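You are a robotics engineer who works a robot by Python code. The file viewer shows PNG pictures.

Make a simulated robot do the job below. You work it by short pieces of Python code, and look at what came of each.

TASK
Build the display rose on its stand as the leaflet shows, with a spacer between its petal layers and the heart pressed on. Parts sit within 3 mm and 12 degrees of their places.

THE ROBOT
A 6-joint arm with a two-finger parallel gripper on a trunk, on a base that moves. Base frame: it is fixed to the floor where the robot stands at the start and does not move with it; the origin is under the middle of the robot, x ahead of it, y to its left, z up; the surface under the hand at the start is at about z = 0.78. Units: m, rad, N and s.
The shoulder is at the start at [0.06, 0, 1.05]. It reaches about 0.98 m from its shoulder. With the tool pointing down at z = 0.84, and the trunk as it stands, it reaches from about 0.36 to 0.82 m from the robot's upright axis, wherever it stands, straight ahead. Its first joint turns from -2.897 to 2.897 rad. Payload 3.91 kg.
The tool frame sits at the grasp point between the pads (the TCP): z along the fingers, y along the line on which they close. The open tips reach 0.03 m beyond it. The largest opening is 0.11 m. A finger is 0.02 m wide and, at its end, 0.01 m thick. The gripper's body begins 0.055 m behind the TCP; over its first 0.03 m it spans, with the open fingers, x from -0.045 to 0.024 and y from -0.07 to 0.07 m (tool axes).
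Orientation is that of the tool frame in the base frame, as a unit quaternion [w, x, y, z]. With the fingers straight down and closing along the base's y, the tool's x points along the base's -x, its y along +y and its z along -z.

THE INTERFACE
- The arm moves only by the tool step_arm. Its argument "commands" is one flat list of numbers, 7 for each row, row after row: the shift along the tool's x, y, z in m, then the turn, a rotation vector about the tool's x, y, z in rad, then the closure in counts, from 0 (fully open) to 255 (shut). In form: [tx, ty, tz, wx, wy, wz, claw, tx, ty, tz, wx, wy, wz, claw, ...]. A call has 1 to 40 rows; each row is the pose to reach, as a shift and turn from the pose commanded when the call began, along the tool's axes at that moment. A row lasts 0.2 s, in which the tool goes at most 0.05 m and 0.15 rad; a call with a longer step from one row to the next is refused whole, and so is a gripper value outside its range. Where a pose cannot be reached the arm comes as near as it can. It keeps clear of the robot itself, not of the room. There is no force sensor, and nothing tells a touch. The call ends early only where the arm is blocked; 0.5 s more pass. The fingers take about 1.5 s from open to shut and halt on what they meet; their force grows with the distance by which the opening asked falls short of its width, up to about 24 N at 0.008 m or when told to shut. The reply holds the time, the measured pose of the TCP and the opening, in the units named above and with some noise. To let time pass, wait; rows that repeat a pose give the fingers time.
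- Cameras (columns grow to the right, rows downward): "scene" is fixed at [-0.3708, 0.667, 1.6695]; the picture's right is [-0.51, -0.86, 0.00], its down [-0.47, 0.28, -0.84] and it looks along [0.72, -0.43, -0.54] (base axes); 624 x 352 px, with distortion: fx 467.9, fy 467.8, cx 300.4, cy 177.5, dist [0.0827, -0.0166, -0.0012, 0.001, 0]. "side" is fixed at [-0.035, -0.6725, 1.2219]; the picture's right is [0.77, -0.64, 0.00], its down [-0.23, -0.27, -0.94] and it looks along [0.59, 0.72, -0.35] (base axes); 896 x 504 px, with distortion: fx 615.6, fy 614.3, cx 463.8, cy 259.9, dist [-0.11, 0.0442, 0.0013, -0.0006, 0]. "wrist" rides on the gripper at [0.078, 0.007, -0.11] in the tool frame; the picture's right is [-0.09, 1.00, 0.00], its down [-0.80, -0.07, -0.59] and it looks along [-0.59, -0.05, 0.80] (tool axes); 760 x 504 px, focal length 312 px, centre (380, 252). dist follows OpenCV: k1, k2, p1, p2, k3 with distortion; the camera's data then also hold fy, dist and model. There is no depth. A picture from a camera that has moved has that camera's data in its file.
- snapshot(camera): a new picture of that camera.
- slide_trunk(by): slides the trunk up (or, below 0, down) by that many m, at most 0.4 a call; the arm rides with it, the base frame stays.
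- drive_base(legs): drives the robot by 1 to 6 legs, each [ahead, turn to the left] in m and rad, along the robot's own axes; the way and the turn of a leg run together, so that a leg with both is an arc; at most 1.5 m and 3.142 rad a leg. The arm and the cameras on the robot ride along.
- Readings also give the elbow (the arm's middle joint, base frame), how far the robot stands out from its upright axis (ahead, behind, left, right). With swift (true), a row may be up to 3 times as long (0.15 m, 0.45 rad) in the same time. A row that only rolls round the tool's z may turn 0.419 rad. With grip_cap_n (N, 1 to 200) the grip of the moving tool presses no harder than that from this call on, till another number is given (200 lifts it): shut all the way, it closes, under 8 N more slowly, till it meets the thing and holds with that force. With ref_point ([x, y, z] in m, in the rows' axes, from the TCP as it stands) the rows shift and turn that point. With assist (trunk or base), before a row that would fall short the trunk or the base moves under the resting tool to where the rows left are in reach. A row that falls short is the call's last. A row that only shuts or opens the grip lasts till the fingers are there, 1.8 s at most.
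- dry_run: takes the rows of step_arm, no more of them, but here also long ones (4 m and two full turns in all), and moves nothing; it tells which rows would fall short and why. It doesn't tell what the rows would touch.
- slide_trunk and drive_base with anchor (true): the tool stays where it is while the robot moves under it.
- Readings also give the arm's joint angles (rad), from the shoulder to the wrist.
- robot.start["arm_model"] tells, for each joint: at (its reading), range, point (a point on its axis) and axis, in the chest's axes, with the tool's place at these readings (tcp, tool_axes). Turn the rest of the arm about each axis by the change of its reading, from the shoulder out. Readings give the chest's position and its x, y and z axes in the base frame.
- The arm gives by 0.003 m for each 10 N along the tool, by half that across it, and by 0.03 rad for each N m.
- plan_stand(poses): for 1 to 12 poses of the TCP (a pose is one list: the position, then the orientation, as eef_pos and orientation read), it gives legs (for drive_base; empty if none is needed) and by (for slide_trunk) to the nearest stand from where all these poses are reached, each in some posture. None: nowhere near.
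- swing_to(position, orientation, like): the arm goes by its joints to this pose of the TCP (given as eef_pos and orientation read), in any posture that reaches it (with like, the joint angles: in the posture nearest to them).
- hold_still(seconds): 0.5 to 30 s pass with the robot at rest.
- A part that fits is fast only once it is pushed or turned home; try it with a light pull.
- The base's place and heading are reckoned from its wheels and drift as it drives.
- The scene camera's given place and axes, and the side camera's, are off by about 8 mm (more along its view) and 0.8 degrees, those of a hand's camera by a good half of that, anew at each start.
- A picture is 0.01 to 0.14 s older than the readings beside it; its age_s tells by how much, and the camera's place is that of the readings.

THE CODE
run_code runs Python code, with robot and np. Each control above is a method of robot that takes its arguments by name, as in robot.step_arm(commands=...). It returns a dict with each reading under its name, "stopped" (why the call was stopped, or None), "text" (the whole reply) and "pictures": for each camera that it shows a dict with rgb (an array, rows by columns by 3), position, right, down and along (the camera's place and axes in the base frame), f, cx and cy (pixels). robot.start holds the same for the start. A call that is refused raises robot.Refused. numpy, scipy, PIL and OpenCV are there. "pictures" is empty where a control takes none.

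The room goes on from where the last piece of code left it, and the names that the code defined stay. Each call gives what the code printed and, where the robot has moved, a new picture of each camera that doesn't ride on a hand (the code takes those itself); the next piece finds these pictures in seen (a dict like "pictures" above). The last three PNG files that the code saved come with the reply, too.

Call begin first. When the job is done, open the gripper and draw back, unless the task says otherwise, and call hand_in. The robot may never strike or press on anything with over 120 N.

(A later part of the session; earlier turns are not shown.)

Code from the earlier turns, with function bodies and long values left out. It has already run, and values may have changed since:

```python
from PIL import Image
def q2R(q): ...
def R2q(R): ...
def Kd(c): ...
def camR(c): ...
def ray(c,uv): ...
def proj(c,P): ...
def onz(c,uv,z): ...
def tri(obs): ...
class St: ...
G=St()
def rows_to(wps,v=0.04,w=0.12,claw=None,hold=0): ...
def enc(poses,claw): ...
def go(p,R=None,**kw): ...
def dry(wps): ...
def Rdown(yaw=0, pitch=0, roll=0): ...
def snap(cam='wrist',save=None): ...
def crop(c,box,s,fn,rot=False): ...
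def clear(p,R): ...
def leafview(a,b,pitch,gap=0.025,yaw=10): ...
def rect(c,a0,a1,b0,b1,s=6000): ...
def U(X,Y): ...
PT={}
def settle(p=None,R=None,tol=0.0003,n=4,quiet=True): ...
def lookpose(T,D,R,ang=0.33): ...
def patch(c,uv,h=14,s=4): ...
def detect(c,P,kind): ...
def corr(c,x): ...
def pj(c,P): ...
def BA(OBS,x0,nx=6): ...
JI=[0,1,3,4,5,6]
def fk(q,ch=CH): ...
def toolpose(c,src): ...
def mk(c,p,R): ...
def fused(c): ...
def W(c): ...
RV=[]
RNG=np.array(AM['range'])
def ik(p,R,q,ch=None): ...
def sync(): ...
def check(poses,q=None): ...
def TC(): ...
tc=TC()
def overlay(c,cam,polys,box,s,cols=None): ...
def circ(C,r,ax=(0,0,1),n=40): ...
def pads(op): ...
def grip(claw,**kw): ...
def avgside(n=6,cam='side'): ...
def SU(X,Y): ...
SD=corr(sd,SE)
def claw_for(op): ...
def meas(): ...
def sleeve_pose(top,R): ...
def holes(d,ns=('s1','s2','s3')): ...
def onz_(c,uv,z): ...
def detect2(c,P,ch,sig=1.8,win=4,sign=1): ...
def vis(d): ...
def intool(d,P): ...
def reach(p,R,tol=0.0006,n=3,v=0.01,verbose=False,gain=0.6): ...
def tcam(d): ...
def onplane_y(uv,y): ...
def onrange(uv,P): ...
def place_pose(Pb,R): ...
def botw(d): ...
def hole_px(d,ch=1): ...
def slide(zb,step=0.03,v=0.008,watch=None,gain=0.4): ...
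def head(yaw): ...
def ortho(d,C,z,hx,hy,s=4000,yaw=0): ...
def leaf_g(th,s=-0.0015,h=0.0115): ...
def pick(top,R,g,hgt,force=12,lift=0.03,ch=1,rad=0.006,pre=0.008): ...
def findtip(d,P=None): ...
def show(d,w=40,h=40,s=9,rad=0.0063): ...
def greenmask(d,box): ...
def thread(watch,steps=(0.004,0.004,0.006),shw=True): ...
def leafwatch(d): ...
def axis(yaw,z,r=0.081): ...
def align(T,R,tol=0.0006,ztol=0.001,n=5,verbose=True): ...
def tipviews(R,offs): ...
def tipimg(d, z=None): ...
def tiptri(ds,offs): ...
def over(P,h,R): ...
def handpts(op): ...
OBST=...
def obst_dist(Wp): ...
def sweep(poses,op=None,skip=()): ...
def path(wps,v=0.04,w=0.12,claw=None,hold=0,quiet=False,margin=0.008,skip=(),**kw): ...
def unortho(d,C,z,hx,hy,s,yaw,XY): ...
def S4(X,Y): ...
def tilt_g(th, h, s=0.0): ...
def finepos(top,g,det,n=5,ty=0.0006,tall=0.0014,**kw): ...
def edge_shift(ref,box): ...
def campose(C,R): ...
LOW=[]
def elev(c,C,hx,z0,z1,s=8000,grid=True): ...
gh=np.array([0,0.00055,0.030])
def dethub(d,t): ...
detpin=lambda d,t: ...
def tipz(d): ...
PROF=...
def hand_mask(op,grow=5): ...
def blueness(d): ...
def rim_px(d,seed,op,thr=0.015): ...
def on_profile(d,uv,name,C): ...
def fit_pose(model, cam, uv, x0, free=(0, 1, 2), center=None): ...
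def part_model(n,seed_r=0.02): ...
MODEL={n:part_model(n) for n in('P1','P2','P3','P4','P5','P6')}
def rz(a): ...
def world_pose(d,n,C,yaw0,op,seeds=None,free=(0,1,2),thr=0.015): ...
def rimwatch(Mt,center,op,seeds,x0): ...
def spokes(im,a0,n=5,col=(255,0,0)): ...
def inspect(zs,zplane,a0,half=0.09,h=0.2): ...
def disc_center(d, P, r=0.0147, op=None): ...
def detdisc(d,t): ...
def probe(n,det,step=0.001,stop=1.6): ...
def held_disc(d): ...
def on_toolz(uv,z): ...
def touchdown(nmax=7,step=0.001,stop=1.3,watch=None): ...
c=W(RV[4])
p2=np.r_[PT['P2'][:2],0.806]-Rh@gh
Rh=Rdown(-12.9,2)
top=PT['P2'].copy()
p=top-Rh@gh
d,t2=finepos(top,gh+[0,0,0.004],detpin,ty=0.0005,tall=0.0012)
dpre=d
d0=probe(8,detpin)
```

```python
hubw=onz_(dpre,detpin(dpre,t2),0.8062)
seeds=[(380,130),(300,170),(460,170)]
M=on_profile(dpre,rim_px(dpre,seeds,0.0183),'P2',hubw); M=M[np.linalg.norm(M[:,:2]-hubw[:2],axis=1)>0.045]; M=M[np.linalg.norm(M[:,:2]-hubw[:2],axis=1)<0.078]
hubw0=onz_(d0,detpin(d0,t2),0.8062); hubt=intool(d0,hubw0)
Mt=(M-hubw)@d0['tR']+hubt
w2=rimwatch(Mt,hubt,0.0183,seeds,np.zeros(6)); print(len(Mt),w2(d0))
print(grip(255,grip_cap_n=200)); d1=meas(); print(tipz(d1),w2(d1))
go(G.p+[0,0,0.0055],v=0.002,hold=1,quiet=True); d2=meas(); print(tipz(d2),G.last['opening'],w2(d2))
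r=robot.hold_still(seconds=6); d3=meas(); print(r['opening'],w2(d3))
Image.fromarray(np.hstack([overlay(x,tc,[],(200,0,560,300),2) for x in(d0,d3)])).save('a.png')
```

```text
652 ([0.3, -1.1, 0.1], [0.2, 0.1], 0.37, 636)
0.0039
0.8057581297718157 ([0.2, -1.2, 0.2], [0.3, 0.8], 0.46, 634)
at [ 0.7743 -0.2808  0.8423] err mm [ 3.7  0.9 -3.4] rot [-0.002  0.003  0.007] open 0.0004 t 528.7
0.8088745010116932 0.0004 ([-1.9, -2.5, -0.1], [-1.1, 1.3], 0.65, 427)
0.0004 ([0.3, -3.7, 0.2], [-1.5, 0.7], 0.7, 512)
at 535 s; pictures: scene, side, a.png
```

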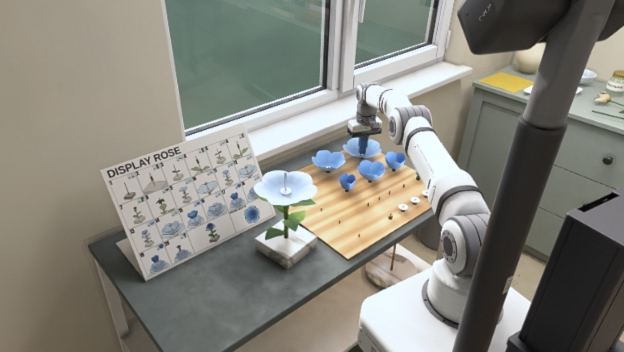

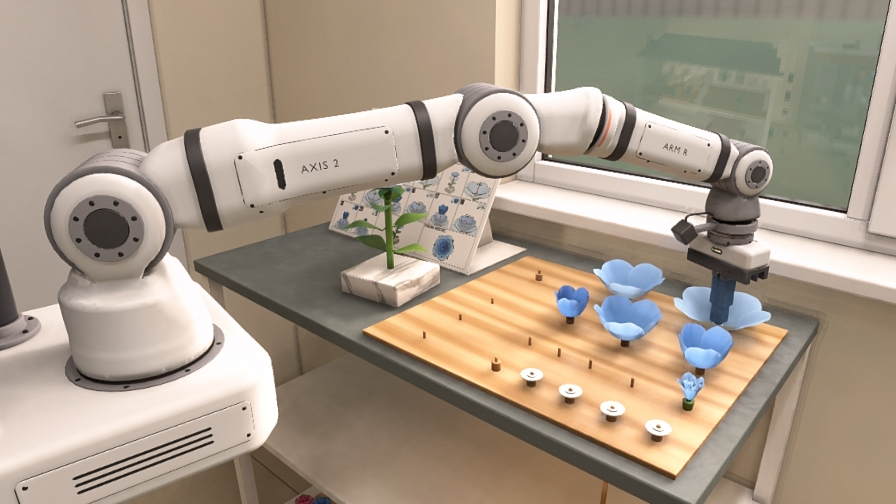

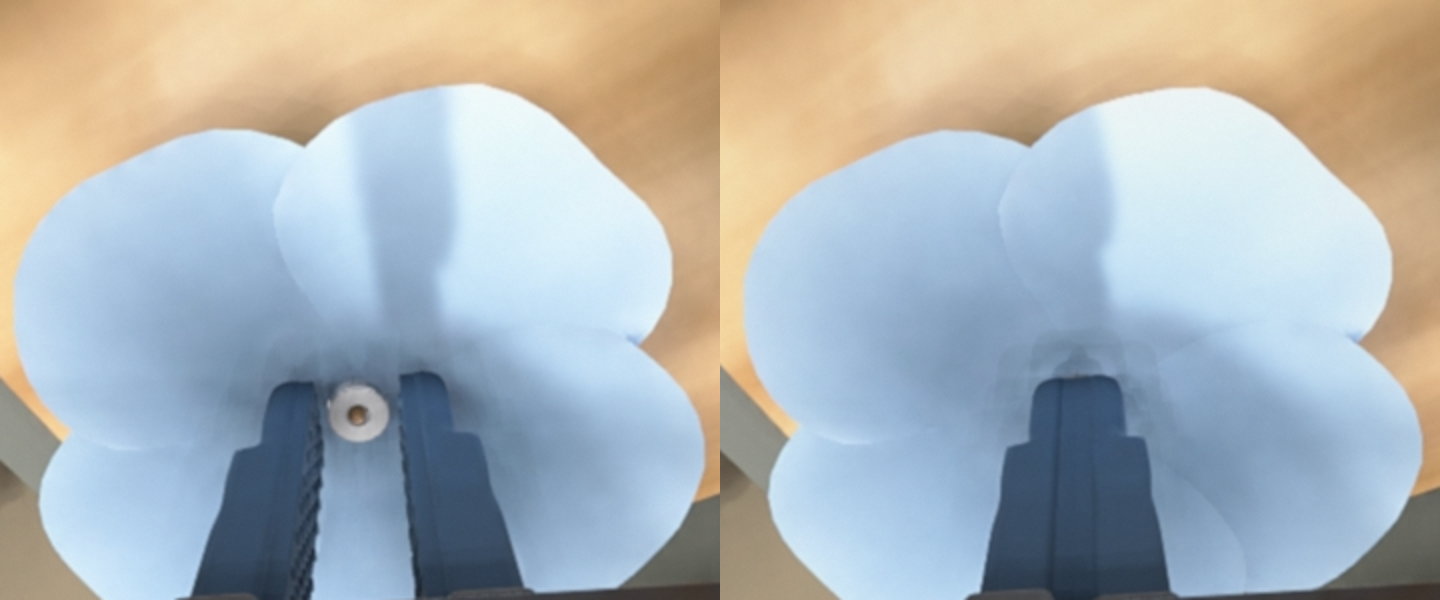

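```python
go(G.p+[-0.002,0,0.02],v=0.005,quiet=True)
print(grip(claw_for(0.0175)))
Rt=Rdown(122.1,-10); gt=np.array([-0.0075,0.00055,0.0325])
top=np.array([0.7785,-0.281,0.8062]); p=top-Rt@gt
G.skip={'board'}
wp=[([0.74,-0.26,0.93],Rdown(-12.9,5),0.015),([0.73,-0.26,0.93],Rdown(60,-5)),([0.76,-0.27,0.92],Rt),(p+[0,0,0.05],Rt,0.015)]
ps=rows_to(wp+[(p,Rt)])[0]; bad,Q=check(ps); print(bad,Q[-1],sweep(ps,skip=('P2',)))
path(wp,hold=1,skip=('P2',)); G.skip={'P2','board'}
go(p+[0,0,0.012],Rt,v=0.008,hold=1)
d,t2=finepos(top,gt+Rt.T@[0,0,-0.004],detpin,ty=0.0005,tall=0.0012); print(G.last['joint angles'],G.last['opening'],t2)
dpre=d
print(world_pose(dpre,'P2',t2,-80.4,0.0175,seeds)[:5])
gh0=gh.copy(); gh=np.array([-0.01,0.00055,0.03])
d0=probe(9,detpin)
Image.fromarray(overlay(d0,d0,[circ(t2,0.0075)],(320,150,440,270),6)).save('a.png')
```

```text
0.0172
None [ 0.3448  1.2199  0.      0.7542 -0.1252  1.0332 -2.419 ] [(0.0362, 'P5'), (0.0473, 'P4'), (0.0525, 'P3')]
at [ 0.7799 -0.2822  0.8895] err mm [ 3.2 -0.6 -1.5] rot [0.006 0.007 0.003] open 0.0172 t 543.8
at [ 0.7799 -0.2822  0.8515] err mm [ 3.1 -0.1 -2.5] rot [0.003 0.006 0.003] open 0.0172 t 545.1
  grasp err tool [-2.4  2.1  5.4] world [-2.6  0.1 -5.7]
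  grasp err tool [-0.6  0.5  1. ] world [-0.7  0.1 -1.1]
  grasp err tool [-0.4  0.6  1. ] world [-0.6 -0.1 -1.1]
  grasp err tool [ 0.8  0.2 -0.6] world [ 0.2 -0.7  0.7]
[0.346, 1.223, 0.0, 0.735, -0.12, 1.054, -2.428] 0.0172 [ 0.7784 -0.2813  0.8062]
(np.float64(-80.74053593997664), array([-1.6,  0.8]), array([0., 0., 0.]), np.float64(0.97), np.int64(305))
cmd 0.8126 meas 0.8102 diff -2.3 part in tool [-7.7  0.1 34.5]
cmd 0.8116 meas 0.8090 diff -2.6 part in tool [-6.6 -0.2 33.4]
cmd 0.8106 meas 0.8077 diff -2.9 part in tool [-6.6  0.2 32.1]
cmd 0.8096 meas 0.8069 diff -2.6 part in tool [-6.5  1.4 31.4]
cmd 0.8086 meas 0.8054 diff -3.2 part in tool [-6.7  0.5 29.7]
at [ 0.7767 -0.282   0.8389] err mm [ 3.6  2.3 -2.7] rot [0.005 0.005 0.003] open 0.0172 t 550.2
cmd 0.8076 meas 0.8053 diff -2.3 part in tool [-5.6  0.9 29.8]
cmd 0.8066 meas 0.8051 diff -1.5 part in tool [-5.6  0.8 29.6]
cmd 0.8056 meas 0.8046 diff -1.0 part in tool [-5.3  1.1 29.1]
cmd 0.8046 meas 0.8048 diff 0.2 part in tool [-5.6  1.1 29.3]
at 552 s; pictures: scene, side, a.png
```

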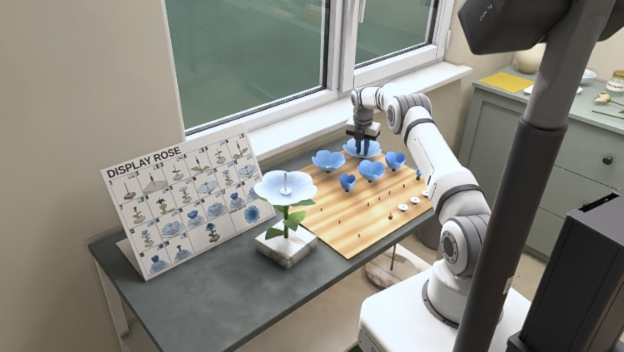

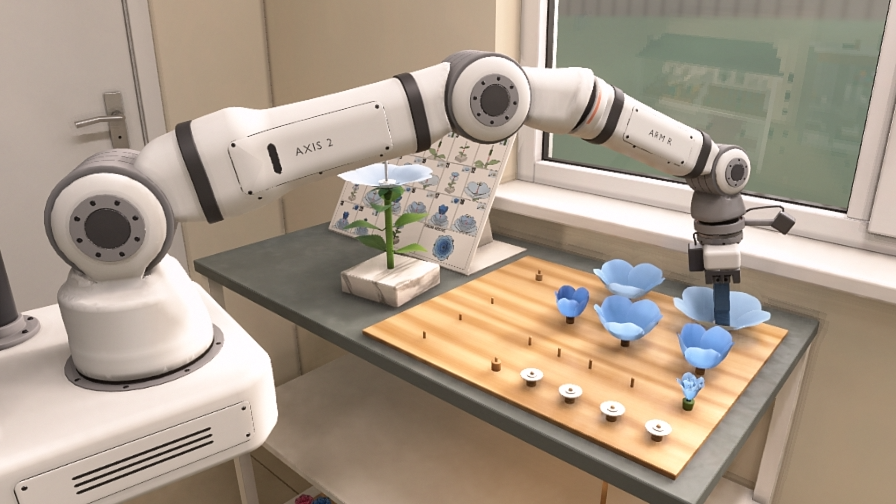

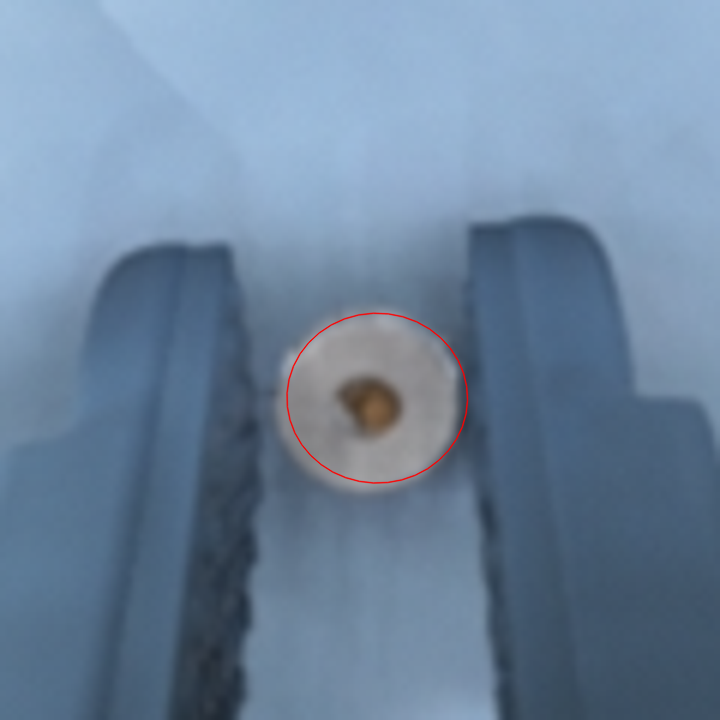

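```python
import types
names=[k for k,v in globals().items() if isinstance(v,types.FunctionType)]
d=meas()
Image.fromarray(d['rgb']).resize((1520,1008),Image.LANCZOS).save('a.png')
print(PROF); print({k:(v.shape if hasattr(v,'shape') else v) for k,v in MODEL.items()}); print(OBST); print(PT)
```

```text
{'P1': ([0, 20, 30, 40, 50, 70, 82, 95], [2, 2.8, 5, 8, 12, 18, 20.5, 21]), 'P2': ([0, 20, 30, 40, 50, 60, 70, 85], [2, 3.8, 7.5, 13, 19.5, 26, 32, 38]), 'P3': ([0, 10, 20, 30, 40, 50, 58, 70], [2, 2.5, 5.5, 12, 22, 33, 40, 48]), 'P4': ([0, 10, 20, 30, 40, 48, 60], [2, 3, 7, 16, 32, 46, 62]), 'P5': ([0, 10, 20, 27, 32, 37, 45], [2, 3.5, 10, 22, 35, 48, 66]), 'P6': ([0, 10, 17, 22, 25, 28, 34], [2, 4, 11, 22, 33, 45, 66])}
{'P1': (563, 3), 'P2': (593, 3), 'P3': (634, 3), 'P4': (541, 3), 'P5': (406, 3), 'P6': (324, 3)}
{'P2': (array([ 0.78 , -0.281]), 0.072, 0.78, 0.835), 'P3': (array([ 0.7618, -0.1246]), 0.059, 0.78, 0.843), 'P4': (array([ 0.6402, -0.2129]), 0.05, 0.78, 0.849), 'P5': (array([ 0.6546, -0.3271]), 0.038, 0.78, 0.86), 'P6': (array([ 0.6343, -0.1124]), 0.029, 0.78, 0.852), 'H': (array([ 0.5687, -0.3617]), 0.017, 0.78, 0.848), 'rod': (array([0.4995, 0.189 ]), 0.004, 0.78, 1.034), 'leaves': (array([0.4995, 0.189 ]), 0.083, 0.78, 0.967), 'stand': (array([0.4995, 0.189 ]), 0.09, 0.78, 0.82), 'w2': (array([ 0.4605, -0.2   ]), 0.014, 0.78, 0.804), 'w3': (array([ 0.4703, -0.2573]), 0.014, 0.78, 0.804), 'w4': (array([ 0.4797, -0.3147]), 0.014, 0.78, 0.804), 'w5': (array([ 0.4893, -0.3724]), 0.014, 0.78, 0.804), 'rose': (array([0.4995, 0.189 ]), 0.084, 0.96, 0.989)}
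{'s1': array([ 0.5348, -0.1238,  0.8157]), 's2': array([ 0.5431, -0.1733,  0.8161]), 's3': array([ 0.5513, -0.2228,  0.8161]), 'w3': array([ 0.4703, -0.2573,  0.8033]), 'w4': array([ 0.4797, -0.3147,  0.8034]), 'w5': array([ 0.4893, -0.3724,  0.8039]), 'P1': array([0.7193, 0.0382, 0.806 ]), 'P3': array([ 0.7618, -0.1246,  0.806 ]), 'P2': array([ 0.78 , -0.281,  0.806]), 'P6': array([ 0.6327, -0.1126,  0.806 ]), 'P4': array([ 0.6402, -0.2129,  0.806 ]), 'P5': array([ 0.6544, -0.327 ,  0.806 ]), 'w1': array([ 0.4504, -0.1425,  0.8021]), 'w2': array([ 0.4605, -0.2   ,  0.8026]), 'l1': array([ 0.4295, -0.0091,  0.8015]), 'l2': array([0.5085, 0.0041, 0.8019]), 'l3': array([0.5877, 0.0175, 0.8016]), 'cal': array([ 0.5533, -0.2976,  0.81  ]), 'H': array([ 0.5686, -0.3617,  0.7975])}
at 552 s; pictures: a.png
```

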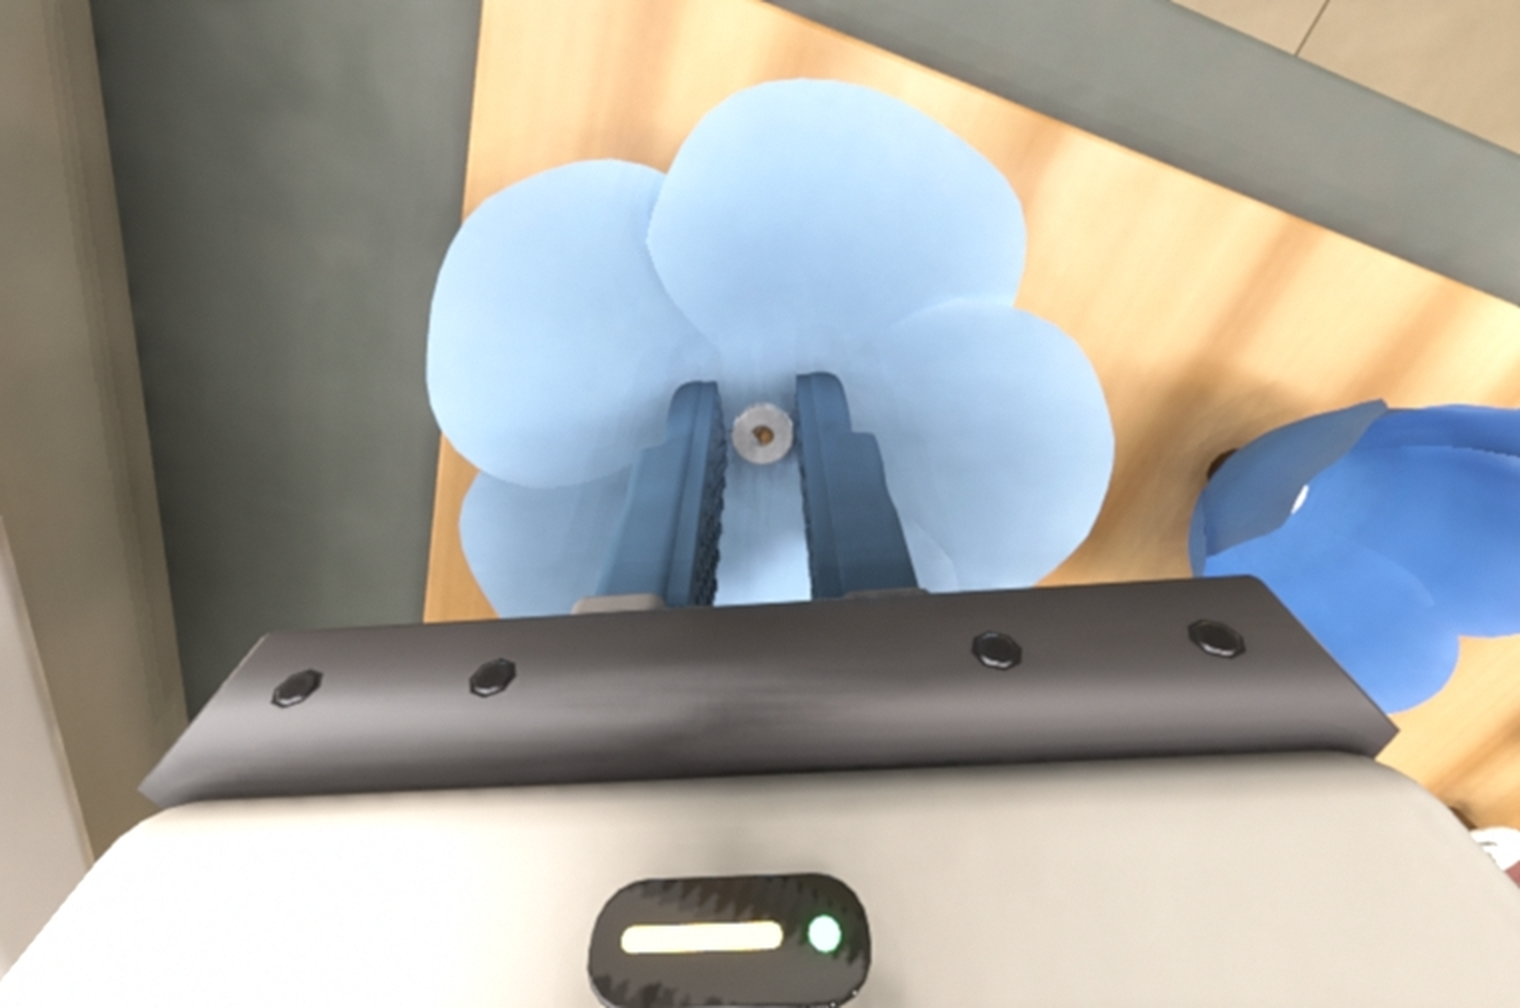

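```python
go(G.p+[0,0,0.001],v=0.002,hold=1,quiet=True); d=meas(); print(tipz(d),(G.p+G.R@gh)[2])
print(grip(255,grip_cap_n=6))
r=robot.hold_still(seconds=1.0); print(r['opening'])
d=meas(); print(tipz(d))
Image.fromarray(d['rgb'][130:330,280:480]).resize((1000,1000),Image.LANCZOS).save('a.png')
```

```text
0.8051527210857194 0.8055713904981601
0.0137
0.0137
0.8048910220366283
at 554 s; pictures: scene, side, a.png
```

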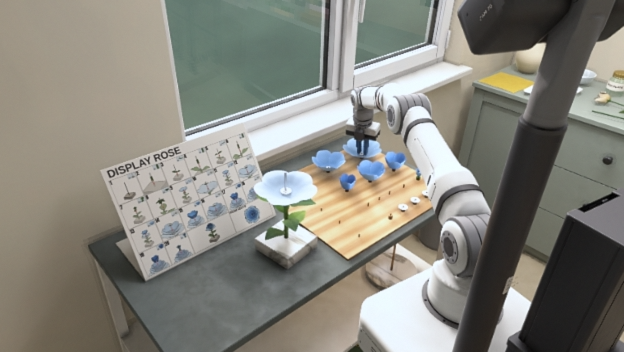

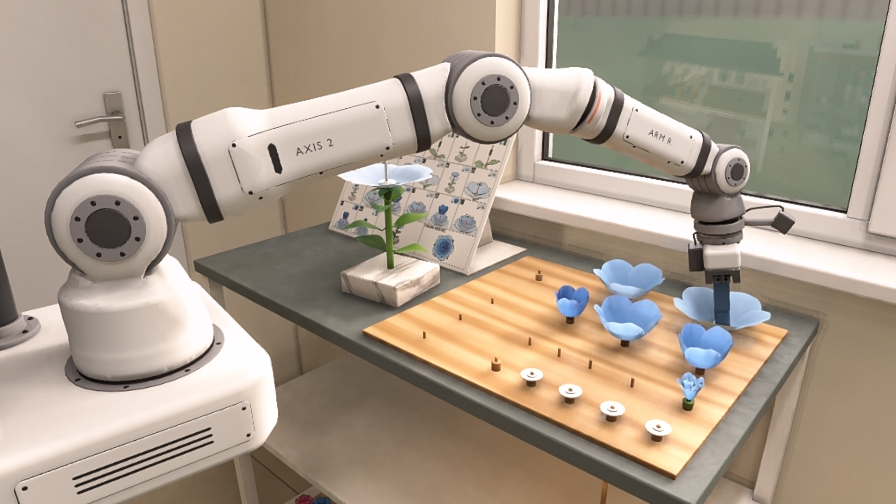

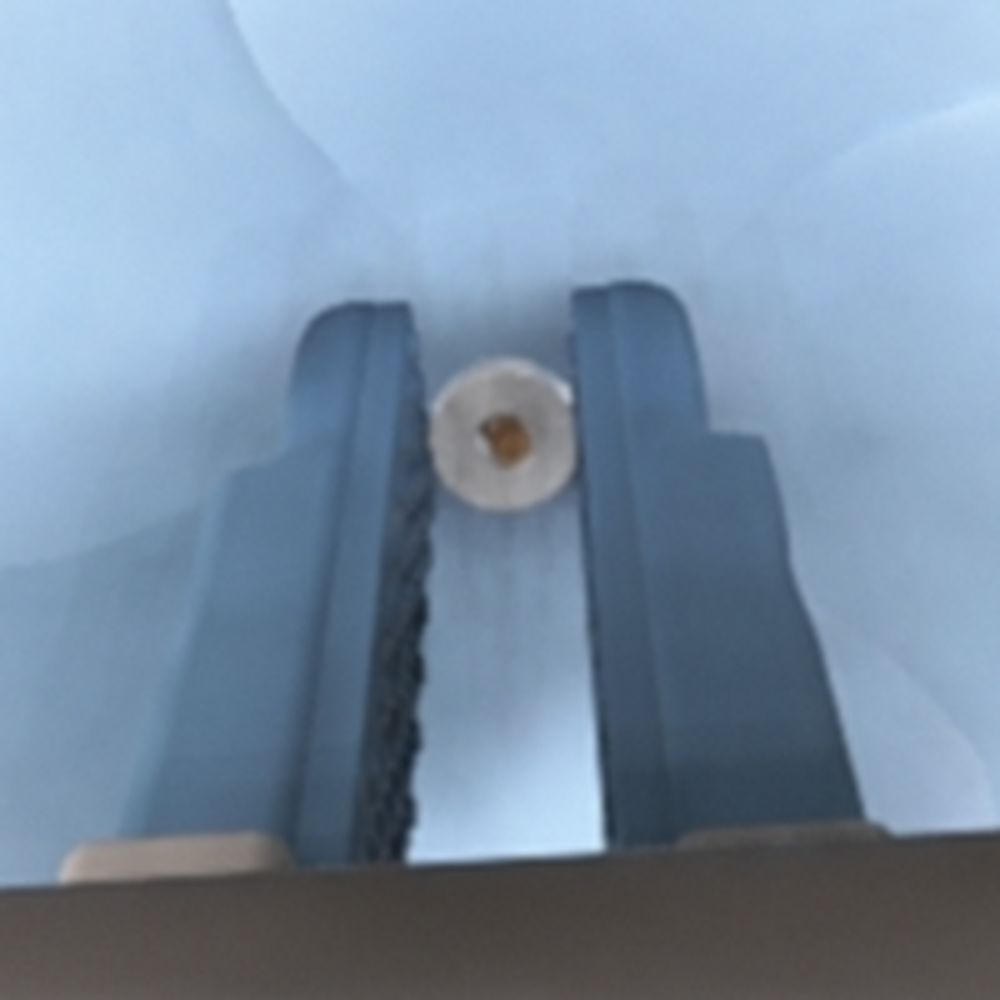

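```python
gh_c=gh.copy(); gh=gh0.copy()
dg=d
C=onz_(d,detpin(d,np.r_[0.7785,-0.281,0.806]),0.806); print(C,intool(d,C))
Ct=intool(d,C)
rimw=C+MODEL['P2']@rz(-80.4).T
Mt=(rimw-d['tp'])@d['tR']
seeds=[pj(d,C+head(a)*0.035) for a in(-57.9,-57.9+60,-57.9-60)]
print(seeds)
rw=rimwatch(Mt,Ct,0.0137,seeds,np.zeros(6))
print(rw(d))
for i in range(3):
    go(G.p+[0,0,0.002],v=0.002,hold=1,quiet=True); d=meas(); print(tipz(d),G.last['opening'],rw(d))
Image.fromarray(np.hstack([dg['rgb'],d['rgb']])).save('a.png')
```

```text
[ 0.7785 -0.2807  0.806 ] [-0.0059  0.0009  0.0296]
[array([375.6065, 144.6408]), array([315.6437, 187.9109]), array([442.9553, 178.2403])]
([1.3, 1.8, 0.3], [0.4, -1.2], 0.78, 307)
0.8070341882325456 0.0136 ([0.8, 2.6, 0.2], [0.3, -1.1], 0.78, 301)
0.808685842829114 0.0136 ([0.8, 2.4, 0.0], [0.3, -1.1], 0.78, 303)
0.8112489594325817 0.0001 ([-2.4, -4.9, 2.0], [-2.6, -0.6], 0.88, 342)
at 557 s; pictures: scene, side, a.png
```

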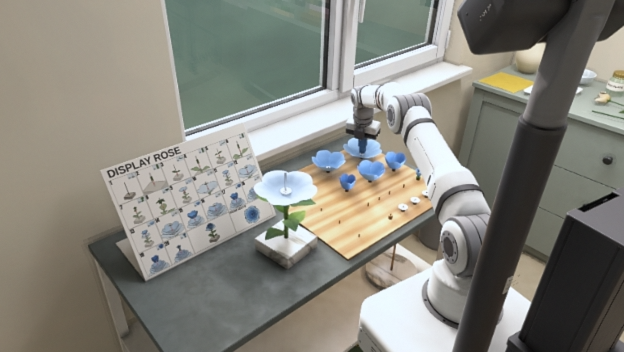

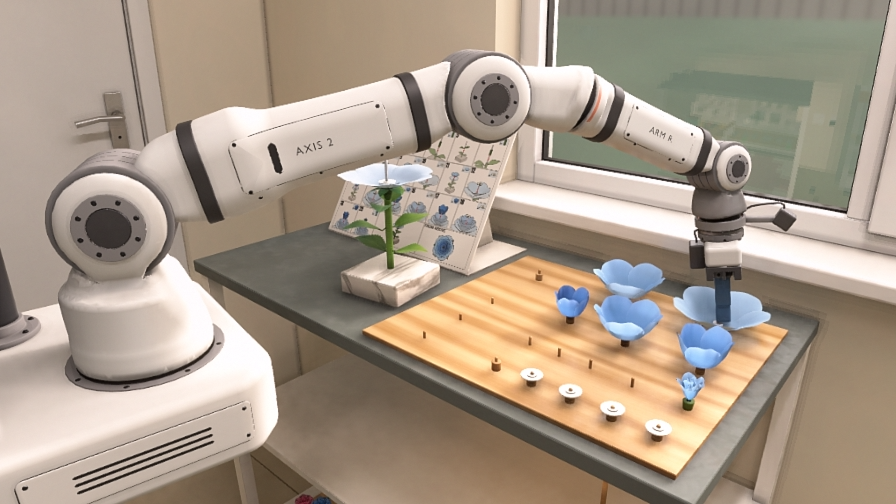

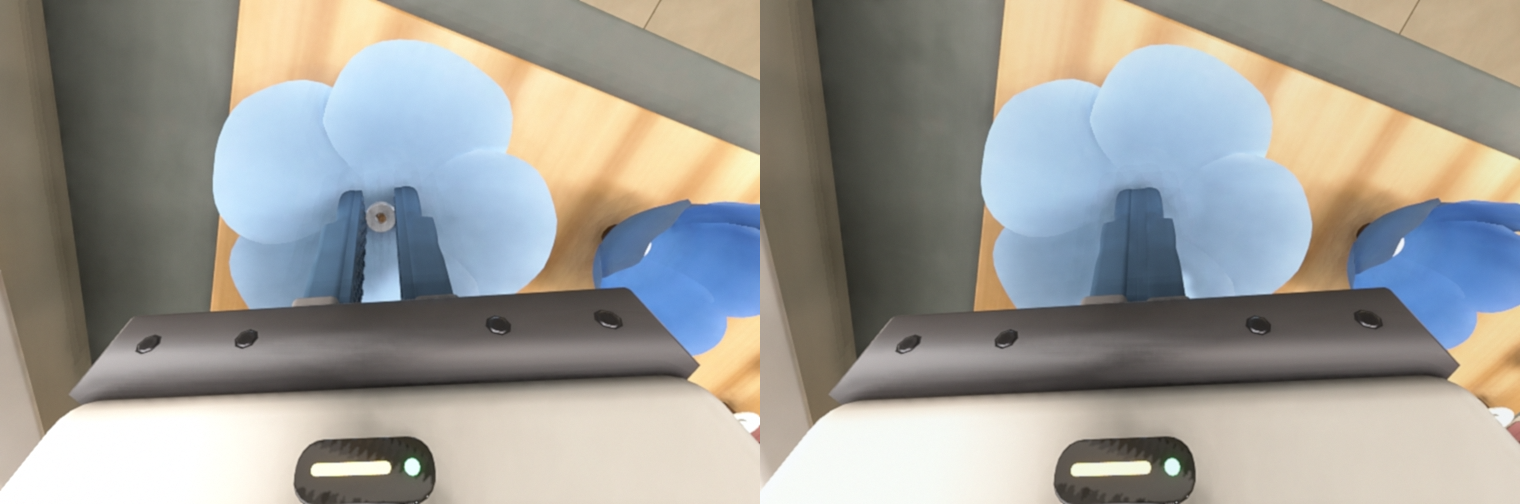

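```python
go(G.p+[0,0,0.03],v=0.01,quiet=True)
grip(claw_for(0.03),grip_cap_n=200)
go(G.p+[0,0,0.03],v=0.015,hold=1,quiet=True)
d=meas(); 
C=onz_(d,detpin(d,np.r_[0.7785,-0.281,0.806]),0.806); print(C)
im=ortho(d,C,0.83,0.09,0.09,4000,-80.4)
Image.fromarray(np.hstack([spokes(im,0),np.array(Image.fromarray(d['rgb']).resize((1086,720)))])).save('a.png')
print(robot.start['arm_model']); print(G.last['text'])
```

```text
[ 0.7786 -0.2806  0.806 ]
{'at': [-0.03072, 0.03491, 0.0, 2.18463, 0.0, 0.92223, 0.03072], 'range': [[-2.86234, 2.86234], [-1.46608, 2.05949], [0.0, 0.0], [0.03491, 2.56563], [-2.86234, 2.86234], [-2.00713, 2.00713], [-3.00197, 3.00197]], 'point': [[0.0599, 0.0, -0.1598], [0.0599, 0.0, 0.0002], [0.0641, 0.0001, 0.1201], [0.1116, 0.0015, 0.3986], [0.2288, 0.0051, 0.3572], [0.4292, 0.0113, 0.2052], [0.4292, 0.0113, 0.1352]], 'axis': [[0.0001, 0.0, -1.0], [-0.0306, 0.9995, 0.0], [0.0, 0.0, 0.0], [-0.0306, 0.9995, 0.0], [0.7966, 0.0244, -0.6041], [-0.0306, 0.9995, 0.0], [-0.0001, 0.0, -1.0]], 'slides': [False, False, False, False, False, False, False], 'tcp': [0.4292, 0.0113, 0.0002], 'tool_axes': [[-1.0, 0.0, 0.0001], [0.0, 1.0, 0.0], [-0.0001, 0.0, -1.0]]}
time: 560.4
eef_pos: [0.7799, -0.2803, 0.9016]
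orientation: [0.044, 0.873, -0.48, 0.073]
opening: 0.03
joint angles: [0.342, 1.152, 0.0, 0.719, -0.12, 1.141, -2.435]
elbow: [0.4194, -0.1298, 1.1779]
joints allow a turn about the tool's z of: [5.411, -0.524]
trunk travel left (down, up): [-0.475, 0.135]
robot x, y, heading: [0.0031, 0.0015, -0.003]
stands out: [0.835, 0.26, 0.263, 0.356]
chest position: [0.0009, -0.0004, 1.0496]
chest axes: [[1.0, 0.0, -0.0001], [0.0, 1.0, 0.0], [0.0001, 0.0, 1.0]]
at 560 s; pictures: scene, side, a.png
```

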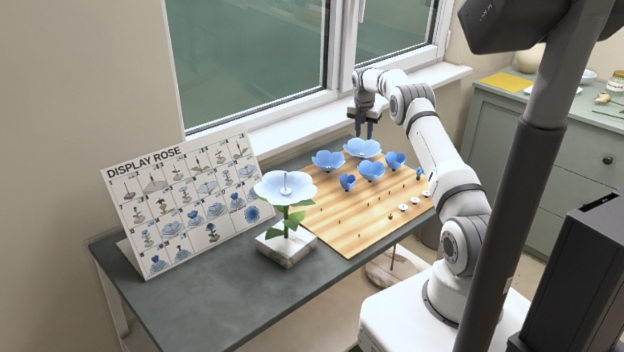

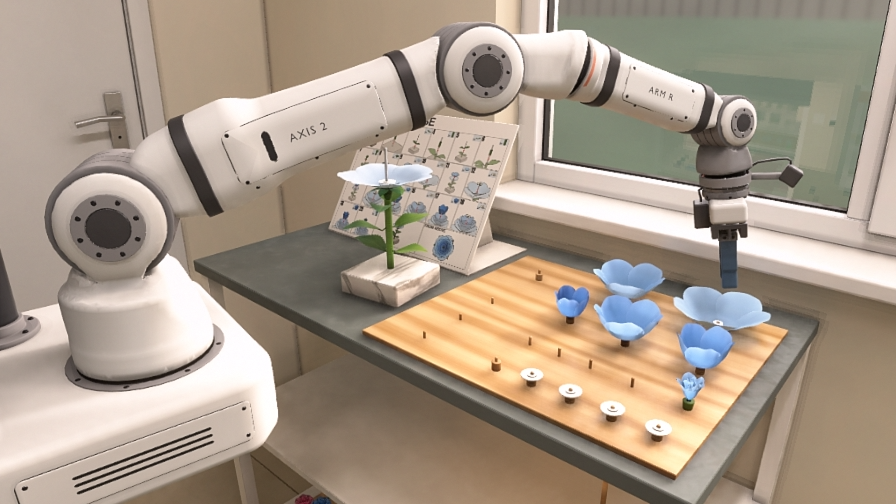

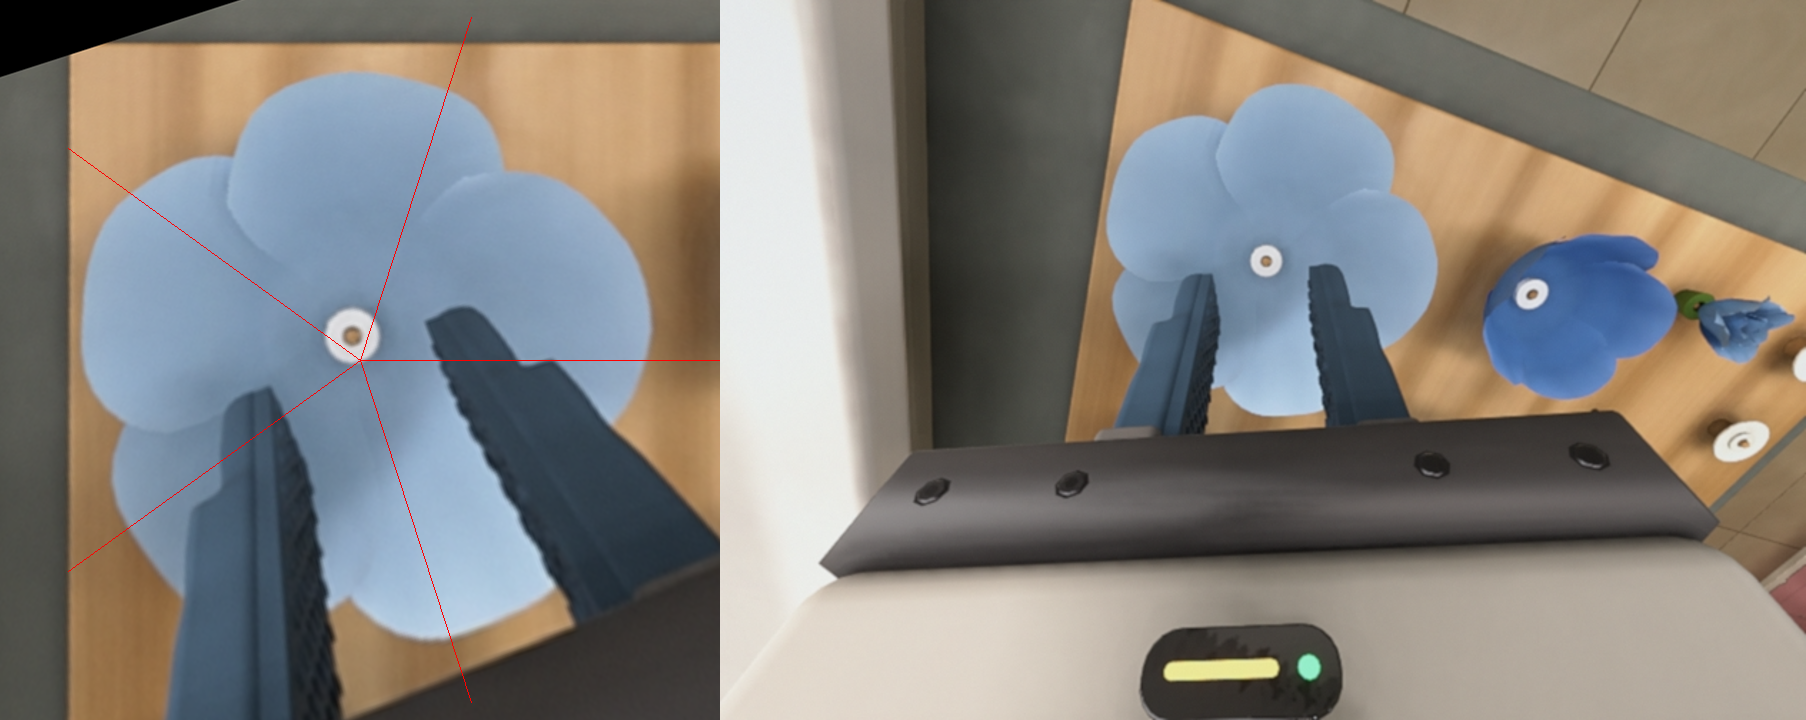

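```python
def world_fit(d,n,C,ang=-80.4,free=(0,1,2),op=None,x0=None,seed_r=0.03):
    rimw=C+MODEL[n]@rz(ang).T
    uv=rim_px(d,[pj(d,C+head(a)*seed_r+[0,0,0.005]) for a in range(0,360,60)],G.last['opening'] if op is None else op)
    x,rms,k,_=fit_pose(rimw,d,uv,np.zeros(6) if x0 is None else x0,free,C)
    return x,rms,k
x,rms,k=world_fit(d,'P2',C); print(np.degrees(x[:3]).round(1),rms,k)
def pinchR(phi,s,a=0,side=1):
    s=np.radians(s); a=np.radians(a); z_=np.array([0,0,1.])
    u=np.cos(s)*head(phi)+np.sin(s)*z_; n=-np.sin(s)*head(phi)+np.cos(s)*z_; t=head(phi+90)
    z=-(np.cos(a)*u+np.sin(a)*t); y=side*n
    return np.c_[np.cross(y,z),y,z]
def prof_pt(n,C,phi,r):
    return np.r_[C[:2],0.8+np.interp(r*1000,*PROF[n])/1000]+head(phi)*r
def ik_any(p,R,ch=None):
    out=[]
    az=-np.arctan2(p[1],p[0])
    for q4 in(-2,-0.8,0.8,2):
        for q5 in(-1,1):
            for q6 in(-2,0,2):
                q,e=ik(p,R,[az,0.8,0,1.2,q4,q5,q6],ch)
                if e<1e-4:
                    q=(q+np.pi)%(2*np.pi)-np.pi
                    m=np.minimum(q-RNG[:,0],RNG[:,1]-q)[JI].min()
                    if m>0 and not any(np.abs(q-o[0]).max()<0.01 for o in out): out.append((q,m))
    return out
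def clr(p,R,op,skip=()):
    dd=obst_dist(p+handpts(op)@R.T); return sorted([(round(float(v)*1000),k) for k,v in dd.items() if k not in skip])[:3]
gp=np.array([0,0.00055,0.033])
for phi,As in((207.6,(20,30,40,50)),(279.6,(-55,-45,-35,-25)),(232,(0,10)),(240,(0,)),(250,(0,-10))):
    for a in As:
        for side in(1,-1):
            R=pinchR(phi,28,a,side); p=prof_pt('P2',C,phi,0.063)-R@(gp-[0,0,0.009])
            S=ik_any(p,R)
            print(phi,a,side,'camdir',np.degrees(np.arctan2(R[1,0],R[0,0])).round(),clr(p,R,0.012,('P2',)),[(q[JI].round(1).tolist(),round(m,2)) for q,m in S])
```

```text
[-1.1  0.7 -2.2] 0.6949063801509424 406
207.6 20 1 camdir 135.0 [(-11, 'P5'), (5, 'board'), (30, 'H')] [([0.7, 1.3, 1.0, -2.0, -1.3, 2.7], np.float64(0.31)), ([0.7, 1.3, 1.0, 1.2, 1.3, -0.5], np.float64(0.7))]
207.6 20 -1 camdir -45.0 [(-11, 'P5'), (9, 'board'), (12, 'H')] [([0.7, 1.3, 1.0, -2.0, -1.3, -0.4], np.float64(0.7)), ([0.7, 1.3, 1.0, 1.2, 1.3, 2.7], np.float64(0.31))]
207.6 30 1 camdir 145.0 [(-3, 'P5'), (-1, 'board'), (37, 'H')] [([0.7, 1.4, 0.6, -2.0, -1.5, 2.9], np.float64(0.13)), ([0.7, 1.4, 0.6, 1.1, 1.5, -0.3], np.float64(0.46))]
207.6 30 -1 camdir -35.0 [(-5, 'P5'), (5, 'board'), (30, 'H')] [([0.7, 1.4, 0.6, -2.0, -1.5, -0.3], np.float64(0.46)), ([0.7, 1.4, 0.6, 1.1, 1.5, 2.9], np.float64(0.13))]
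207.6 40 1 camdir 154.0 [(-7, 'board'), (4, 'P5'), (43, 'H')] []
207.6 40 -1 camdir -26.0 [(-1, 'board'), (0, 'P5'), (47, 'H')] []
207.6 50 1 camdir 164.0 [(-15, 'board'), (8, 'P5'), (53, 'H')] []
207.6 50 -1 camdir -16.0 [(-7, 'board'), (9, 'P5'), (60, 'H')] []
279.6 -55 1 camdir 138.0 [(-11, 'board'), (-6, 'P5'), (11, 'H')] [([0.7, 1.5, 0.5, -1.8, -1.3, 2.3], np.float64(0.51)), ([0.7, 1.5, 0.5, 1.4, 1.3, -0.9], np.float64(0.51))]
279.6 -55 -1 camdir -42.0 [(-17, 'board'), (11, 'P5'), (65, 'H')] [([0.7, 1.5, 0.6, -1.8, -1.3, -0.9], np.float64(0.52)), ([0.7, 1.5, 0.6, 1.4, 1.3, 2.3], np.float64(0.52))]
279.6 -45 1 camdir 148.0 [(-5, 'board'), (8, 'P5'), (35, 'H')] []
279.6 -45 -1 camdir -32.0 [(-10, 'board'), (24, 'P5'), (94, 'H')] []
279.6 -35 1 camdir 158.0 [(1, 'board'), (28, 'P5'), (58, 'H')] []
279.6 -35 -1 camdir -22.0 [(-3, 'board'), (39, 'P5'), (123, 'H')] []
279.6 -25 1 camdir 167.0 [(6, 'board'), (51, 'P5'), (83, 'H')] []
279.6 -25 -1 camdir -13.0 [(3, 'board'), (55, 'P5'), (131, 'P4')] []
232 0 1 camdir 142.0 [(10, 'P5'), (15, 'board'), (23, 'H')] [([0.7, 1.4, 0.7, -2.0, -1.4, 2.6], np.float64(0.35)), ([0.7, 1.4, 0.7, 1.1, 1.4, -0.5], np.float64(0.63))]
232 0 -1 camdir -38.0 [(-1, 'P5'), (16, 'board'), (53, 'H')] [([0.7, 1.4, 0.7, -2.0, -1.4, -0.5], np.float64(0.63)), ([0.7, 1.4, 0.7, 1.1, 1.4, 2.6], np.float64(0.35))]
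232 10 1 camdir 151.0 [(11, 'board'), (24, 'P5'), (33, 'H')] []
232 10 -1 camdir -29.0 [(12, 'P5'), (13, 'board'), (70, 'H')] []
240 0 1 camdir 150.0 [(15, 'board'), (27, 'H'), (28, 'P5')] []
240 0 -1 camdir -30.0 [(13, 'P5'), (16, 'board'), (79, 'H')] []
250 0 1 camdir 160.0 [(15, 'board'), (50, 'P5'), (55, 'H')] []
250 0 -1 camdir -20.0 [(16, 'board'), (35, 'P5'), (108, 'H')] []
250 -10 1 camdir 151.0 [(12, 'board'), (28, 'H'), (36, 'P5')] []
250 -10 -1 camdir -29.0 [(12, 'board'), (19, 'P5'), (91, 'H')] []
at 560 s; pictures: none, as the robot has not moved
```

```python
print(type(LOW), list(LOW.keys()) if isinstance(LOW,dict) else len(LOW))
L=list(LOW.values()) if isinstance(LOW,dict) else list(LOW)
for c in L: print(c['position'].round(3),np.round(c['along'],2))
ims=[c['rgb'] for c in L[:4]]
while len(ims)<4: ims.append(np.zeros_like(ims[0]))
Image.fromarray(np.vstack([np.hstack(ims[:2]),np.hstack(ims[2:4])])).save('a.png')
s_=avgside(4)
Image.fromarray(np.hstack([elev(s_,SD and C,0.085,0.78,0.86,5000) if False else overlay(s_,SD,[C],(540,240,790,430),6)])).save('b.png')
```

```text
<class 'list'> 2
[ 0.497 -0.073  0.855] [ 0.83  0.55 -0.09]
[ 0.457 -0.006  0.872] [ 0.57 -0.81 -0.16]
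at 560 s; pictures: a.png, b.png
```

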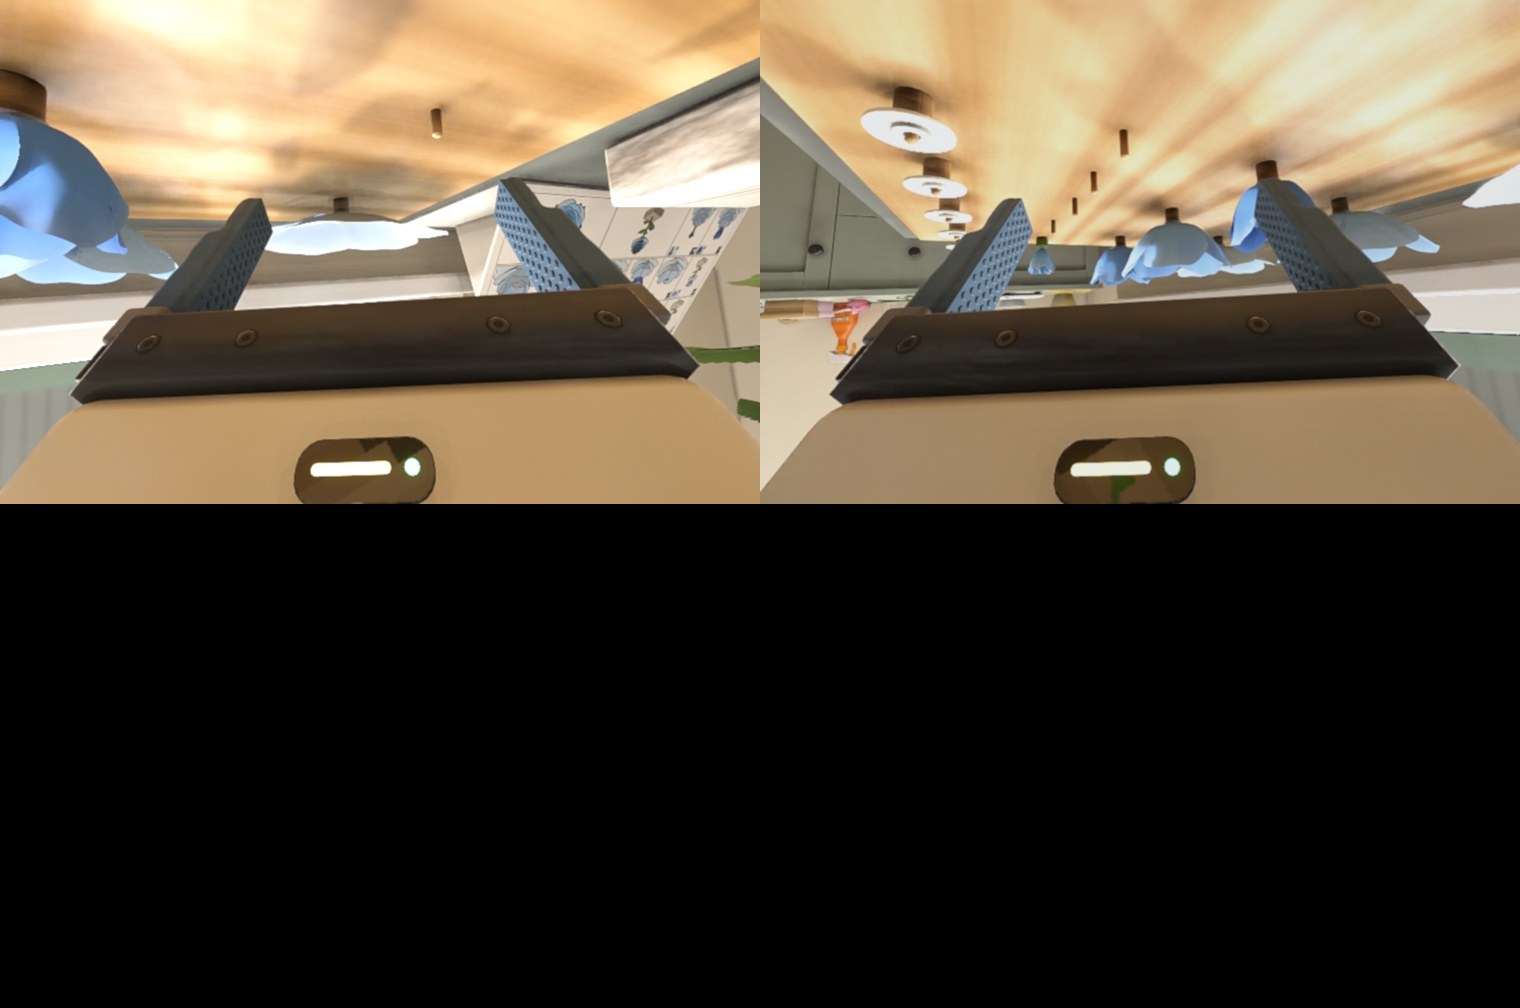

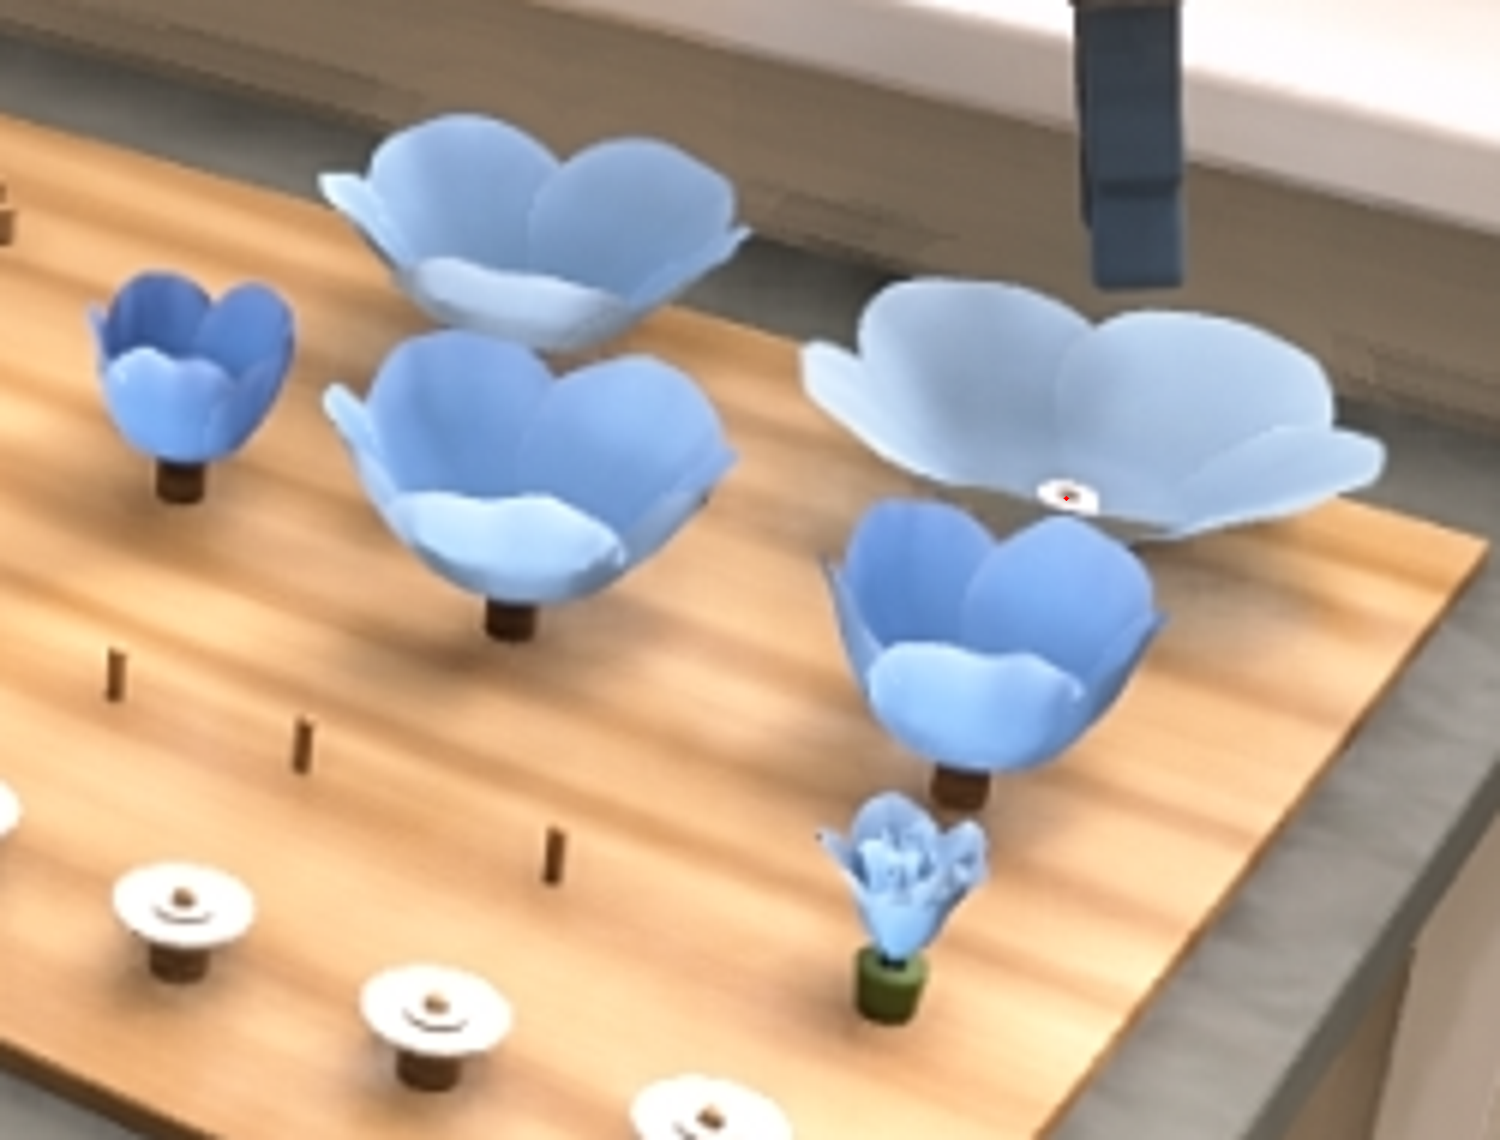

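```python
C2=C.copy(); gh=gh0.copy()
Rt=Rdown(100,0)
go(C2+[0,0,0.05]-Rt@gh,Rt,v=0.02,claw=claw_for(0.018),hold=1,quiet=True)
print(G.last['joint angles'])
go(C2+[0,0,0.014]-Rt@gh,Rt,v=0.012,hold=1,quiet=True)
d,t2=finepos(C2,gh+[0,0,0.006],detpin)
d=probe(10,detpin,stop=1.7)
Image.fromarray(d['rgb']).save('a.png')
```

```text
at [ 0.7792 -0.2805  0.886 ] err mm [ 0.6  2.6 -4.4] rot [-0.001  0.008  0.002] open 0.0182 t 562.4
[0.368, 1.452, 0.0, 0.188, -0.003, 1.51, -2.115]
  grasp err tool [ 6.7  1.6 -3.5] world [-0.3 -6.9  3.5]
  grasp err tool [-0.6 -1.1  4.1] world [ 0.9  0.7 -4.1]
Traceback (most recent call last):
  File "code63", line 6, in finepos
    go(G.p+ew*(0.7 if np.linalg.norm(e)<0.003 else 0.9),v=0.004,hold=1,quiet=True,**kw)
    ~~^^^^^^^^^^^^^^^^^^^^^^^^^^^^^^^^^^^^^^^^^^^^^^^^^^^^^^^^^^^^^^^^^^^^^^^^^^^^^^^^^
  File "code3", line 40, in go
    def go(p,R=None,**kw): return path([(p,R)],**kw)
                                  ~~~~^^^^^^^^^^^^^^
  File "code59", line 47, in path
    return _path(wps,v=v,w=w,claw=claw,hold=hold,quiet=quiet,**kw)
  File "code42", line 5, in path
    if bad and not force: raise RuntimeError('check: %s %s'%(bad,Q[-1]))
                          ^^^^^^^^^^^^^^^^^^^^^^^^^^^^^^^^^^^^^^^^^^^^^^
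RuntimeError: check: no ik [ 0.3795  1.5418  0.      0.0878 -0.      1.5121 -2.1248]
at 565 s; pictures: scene, side
```

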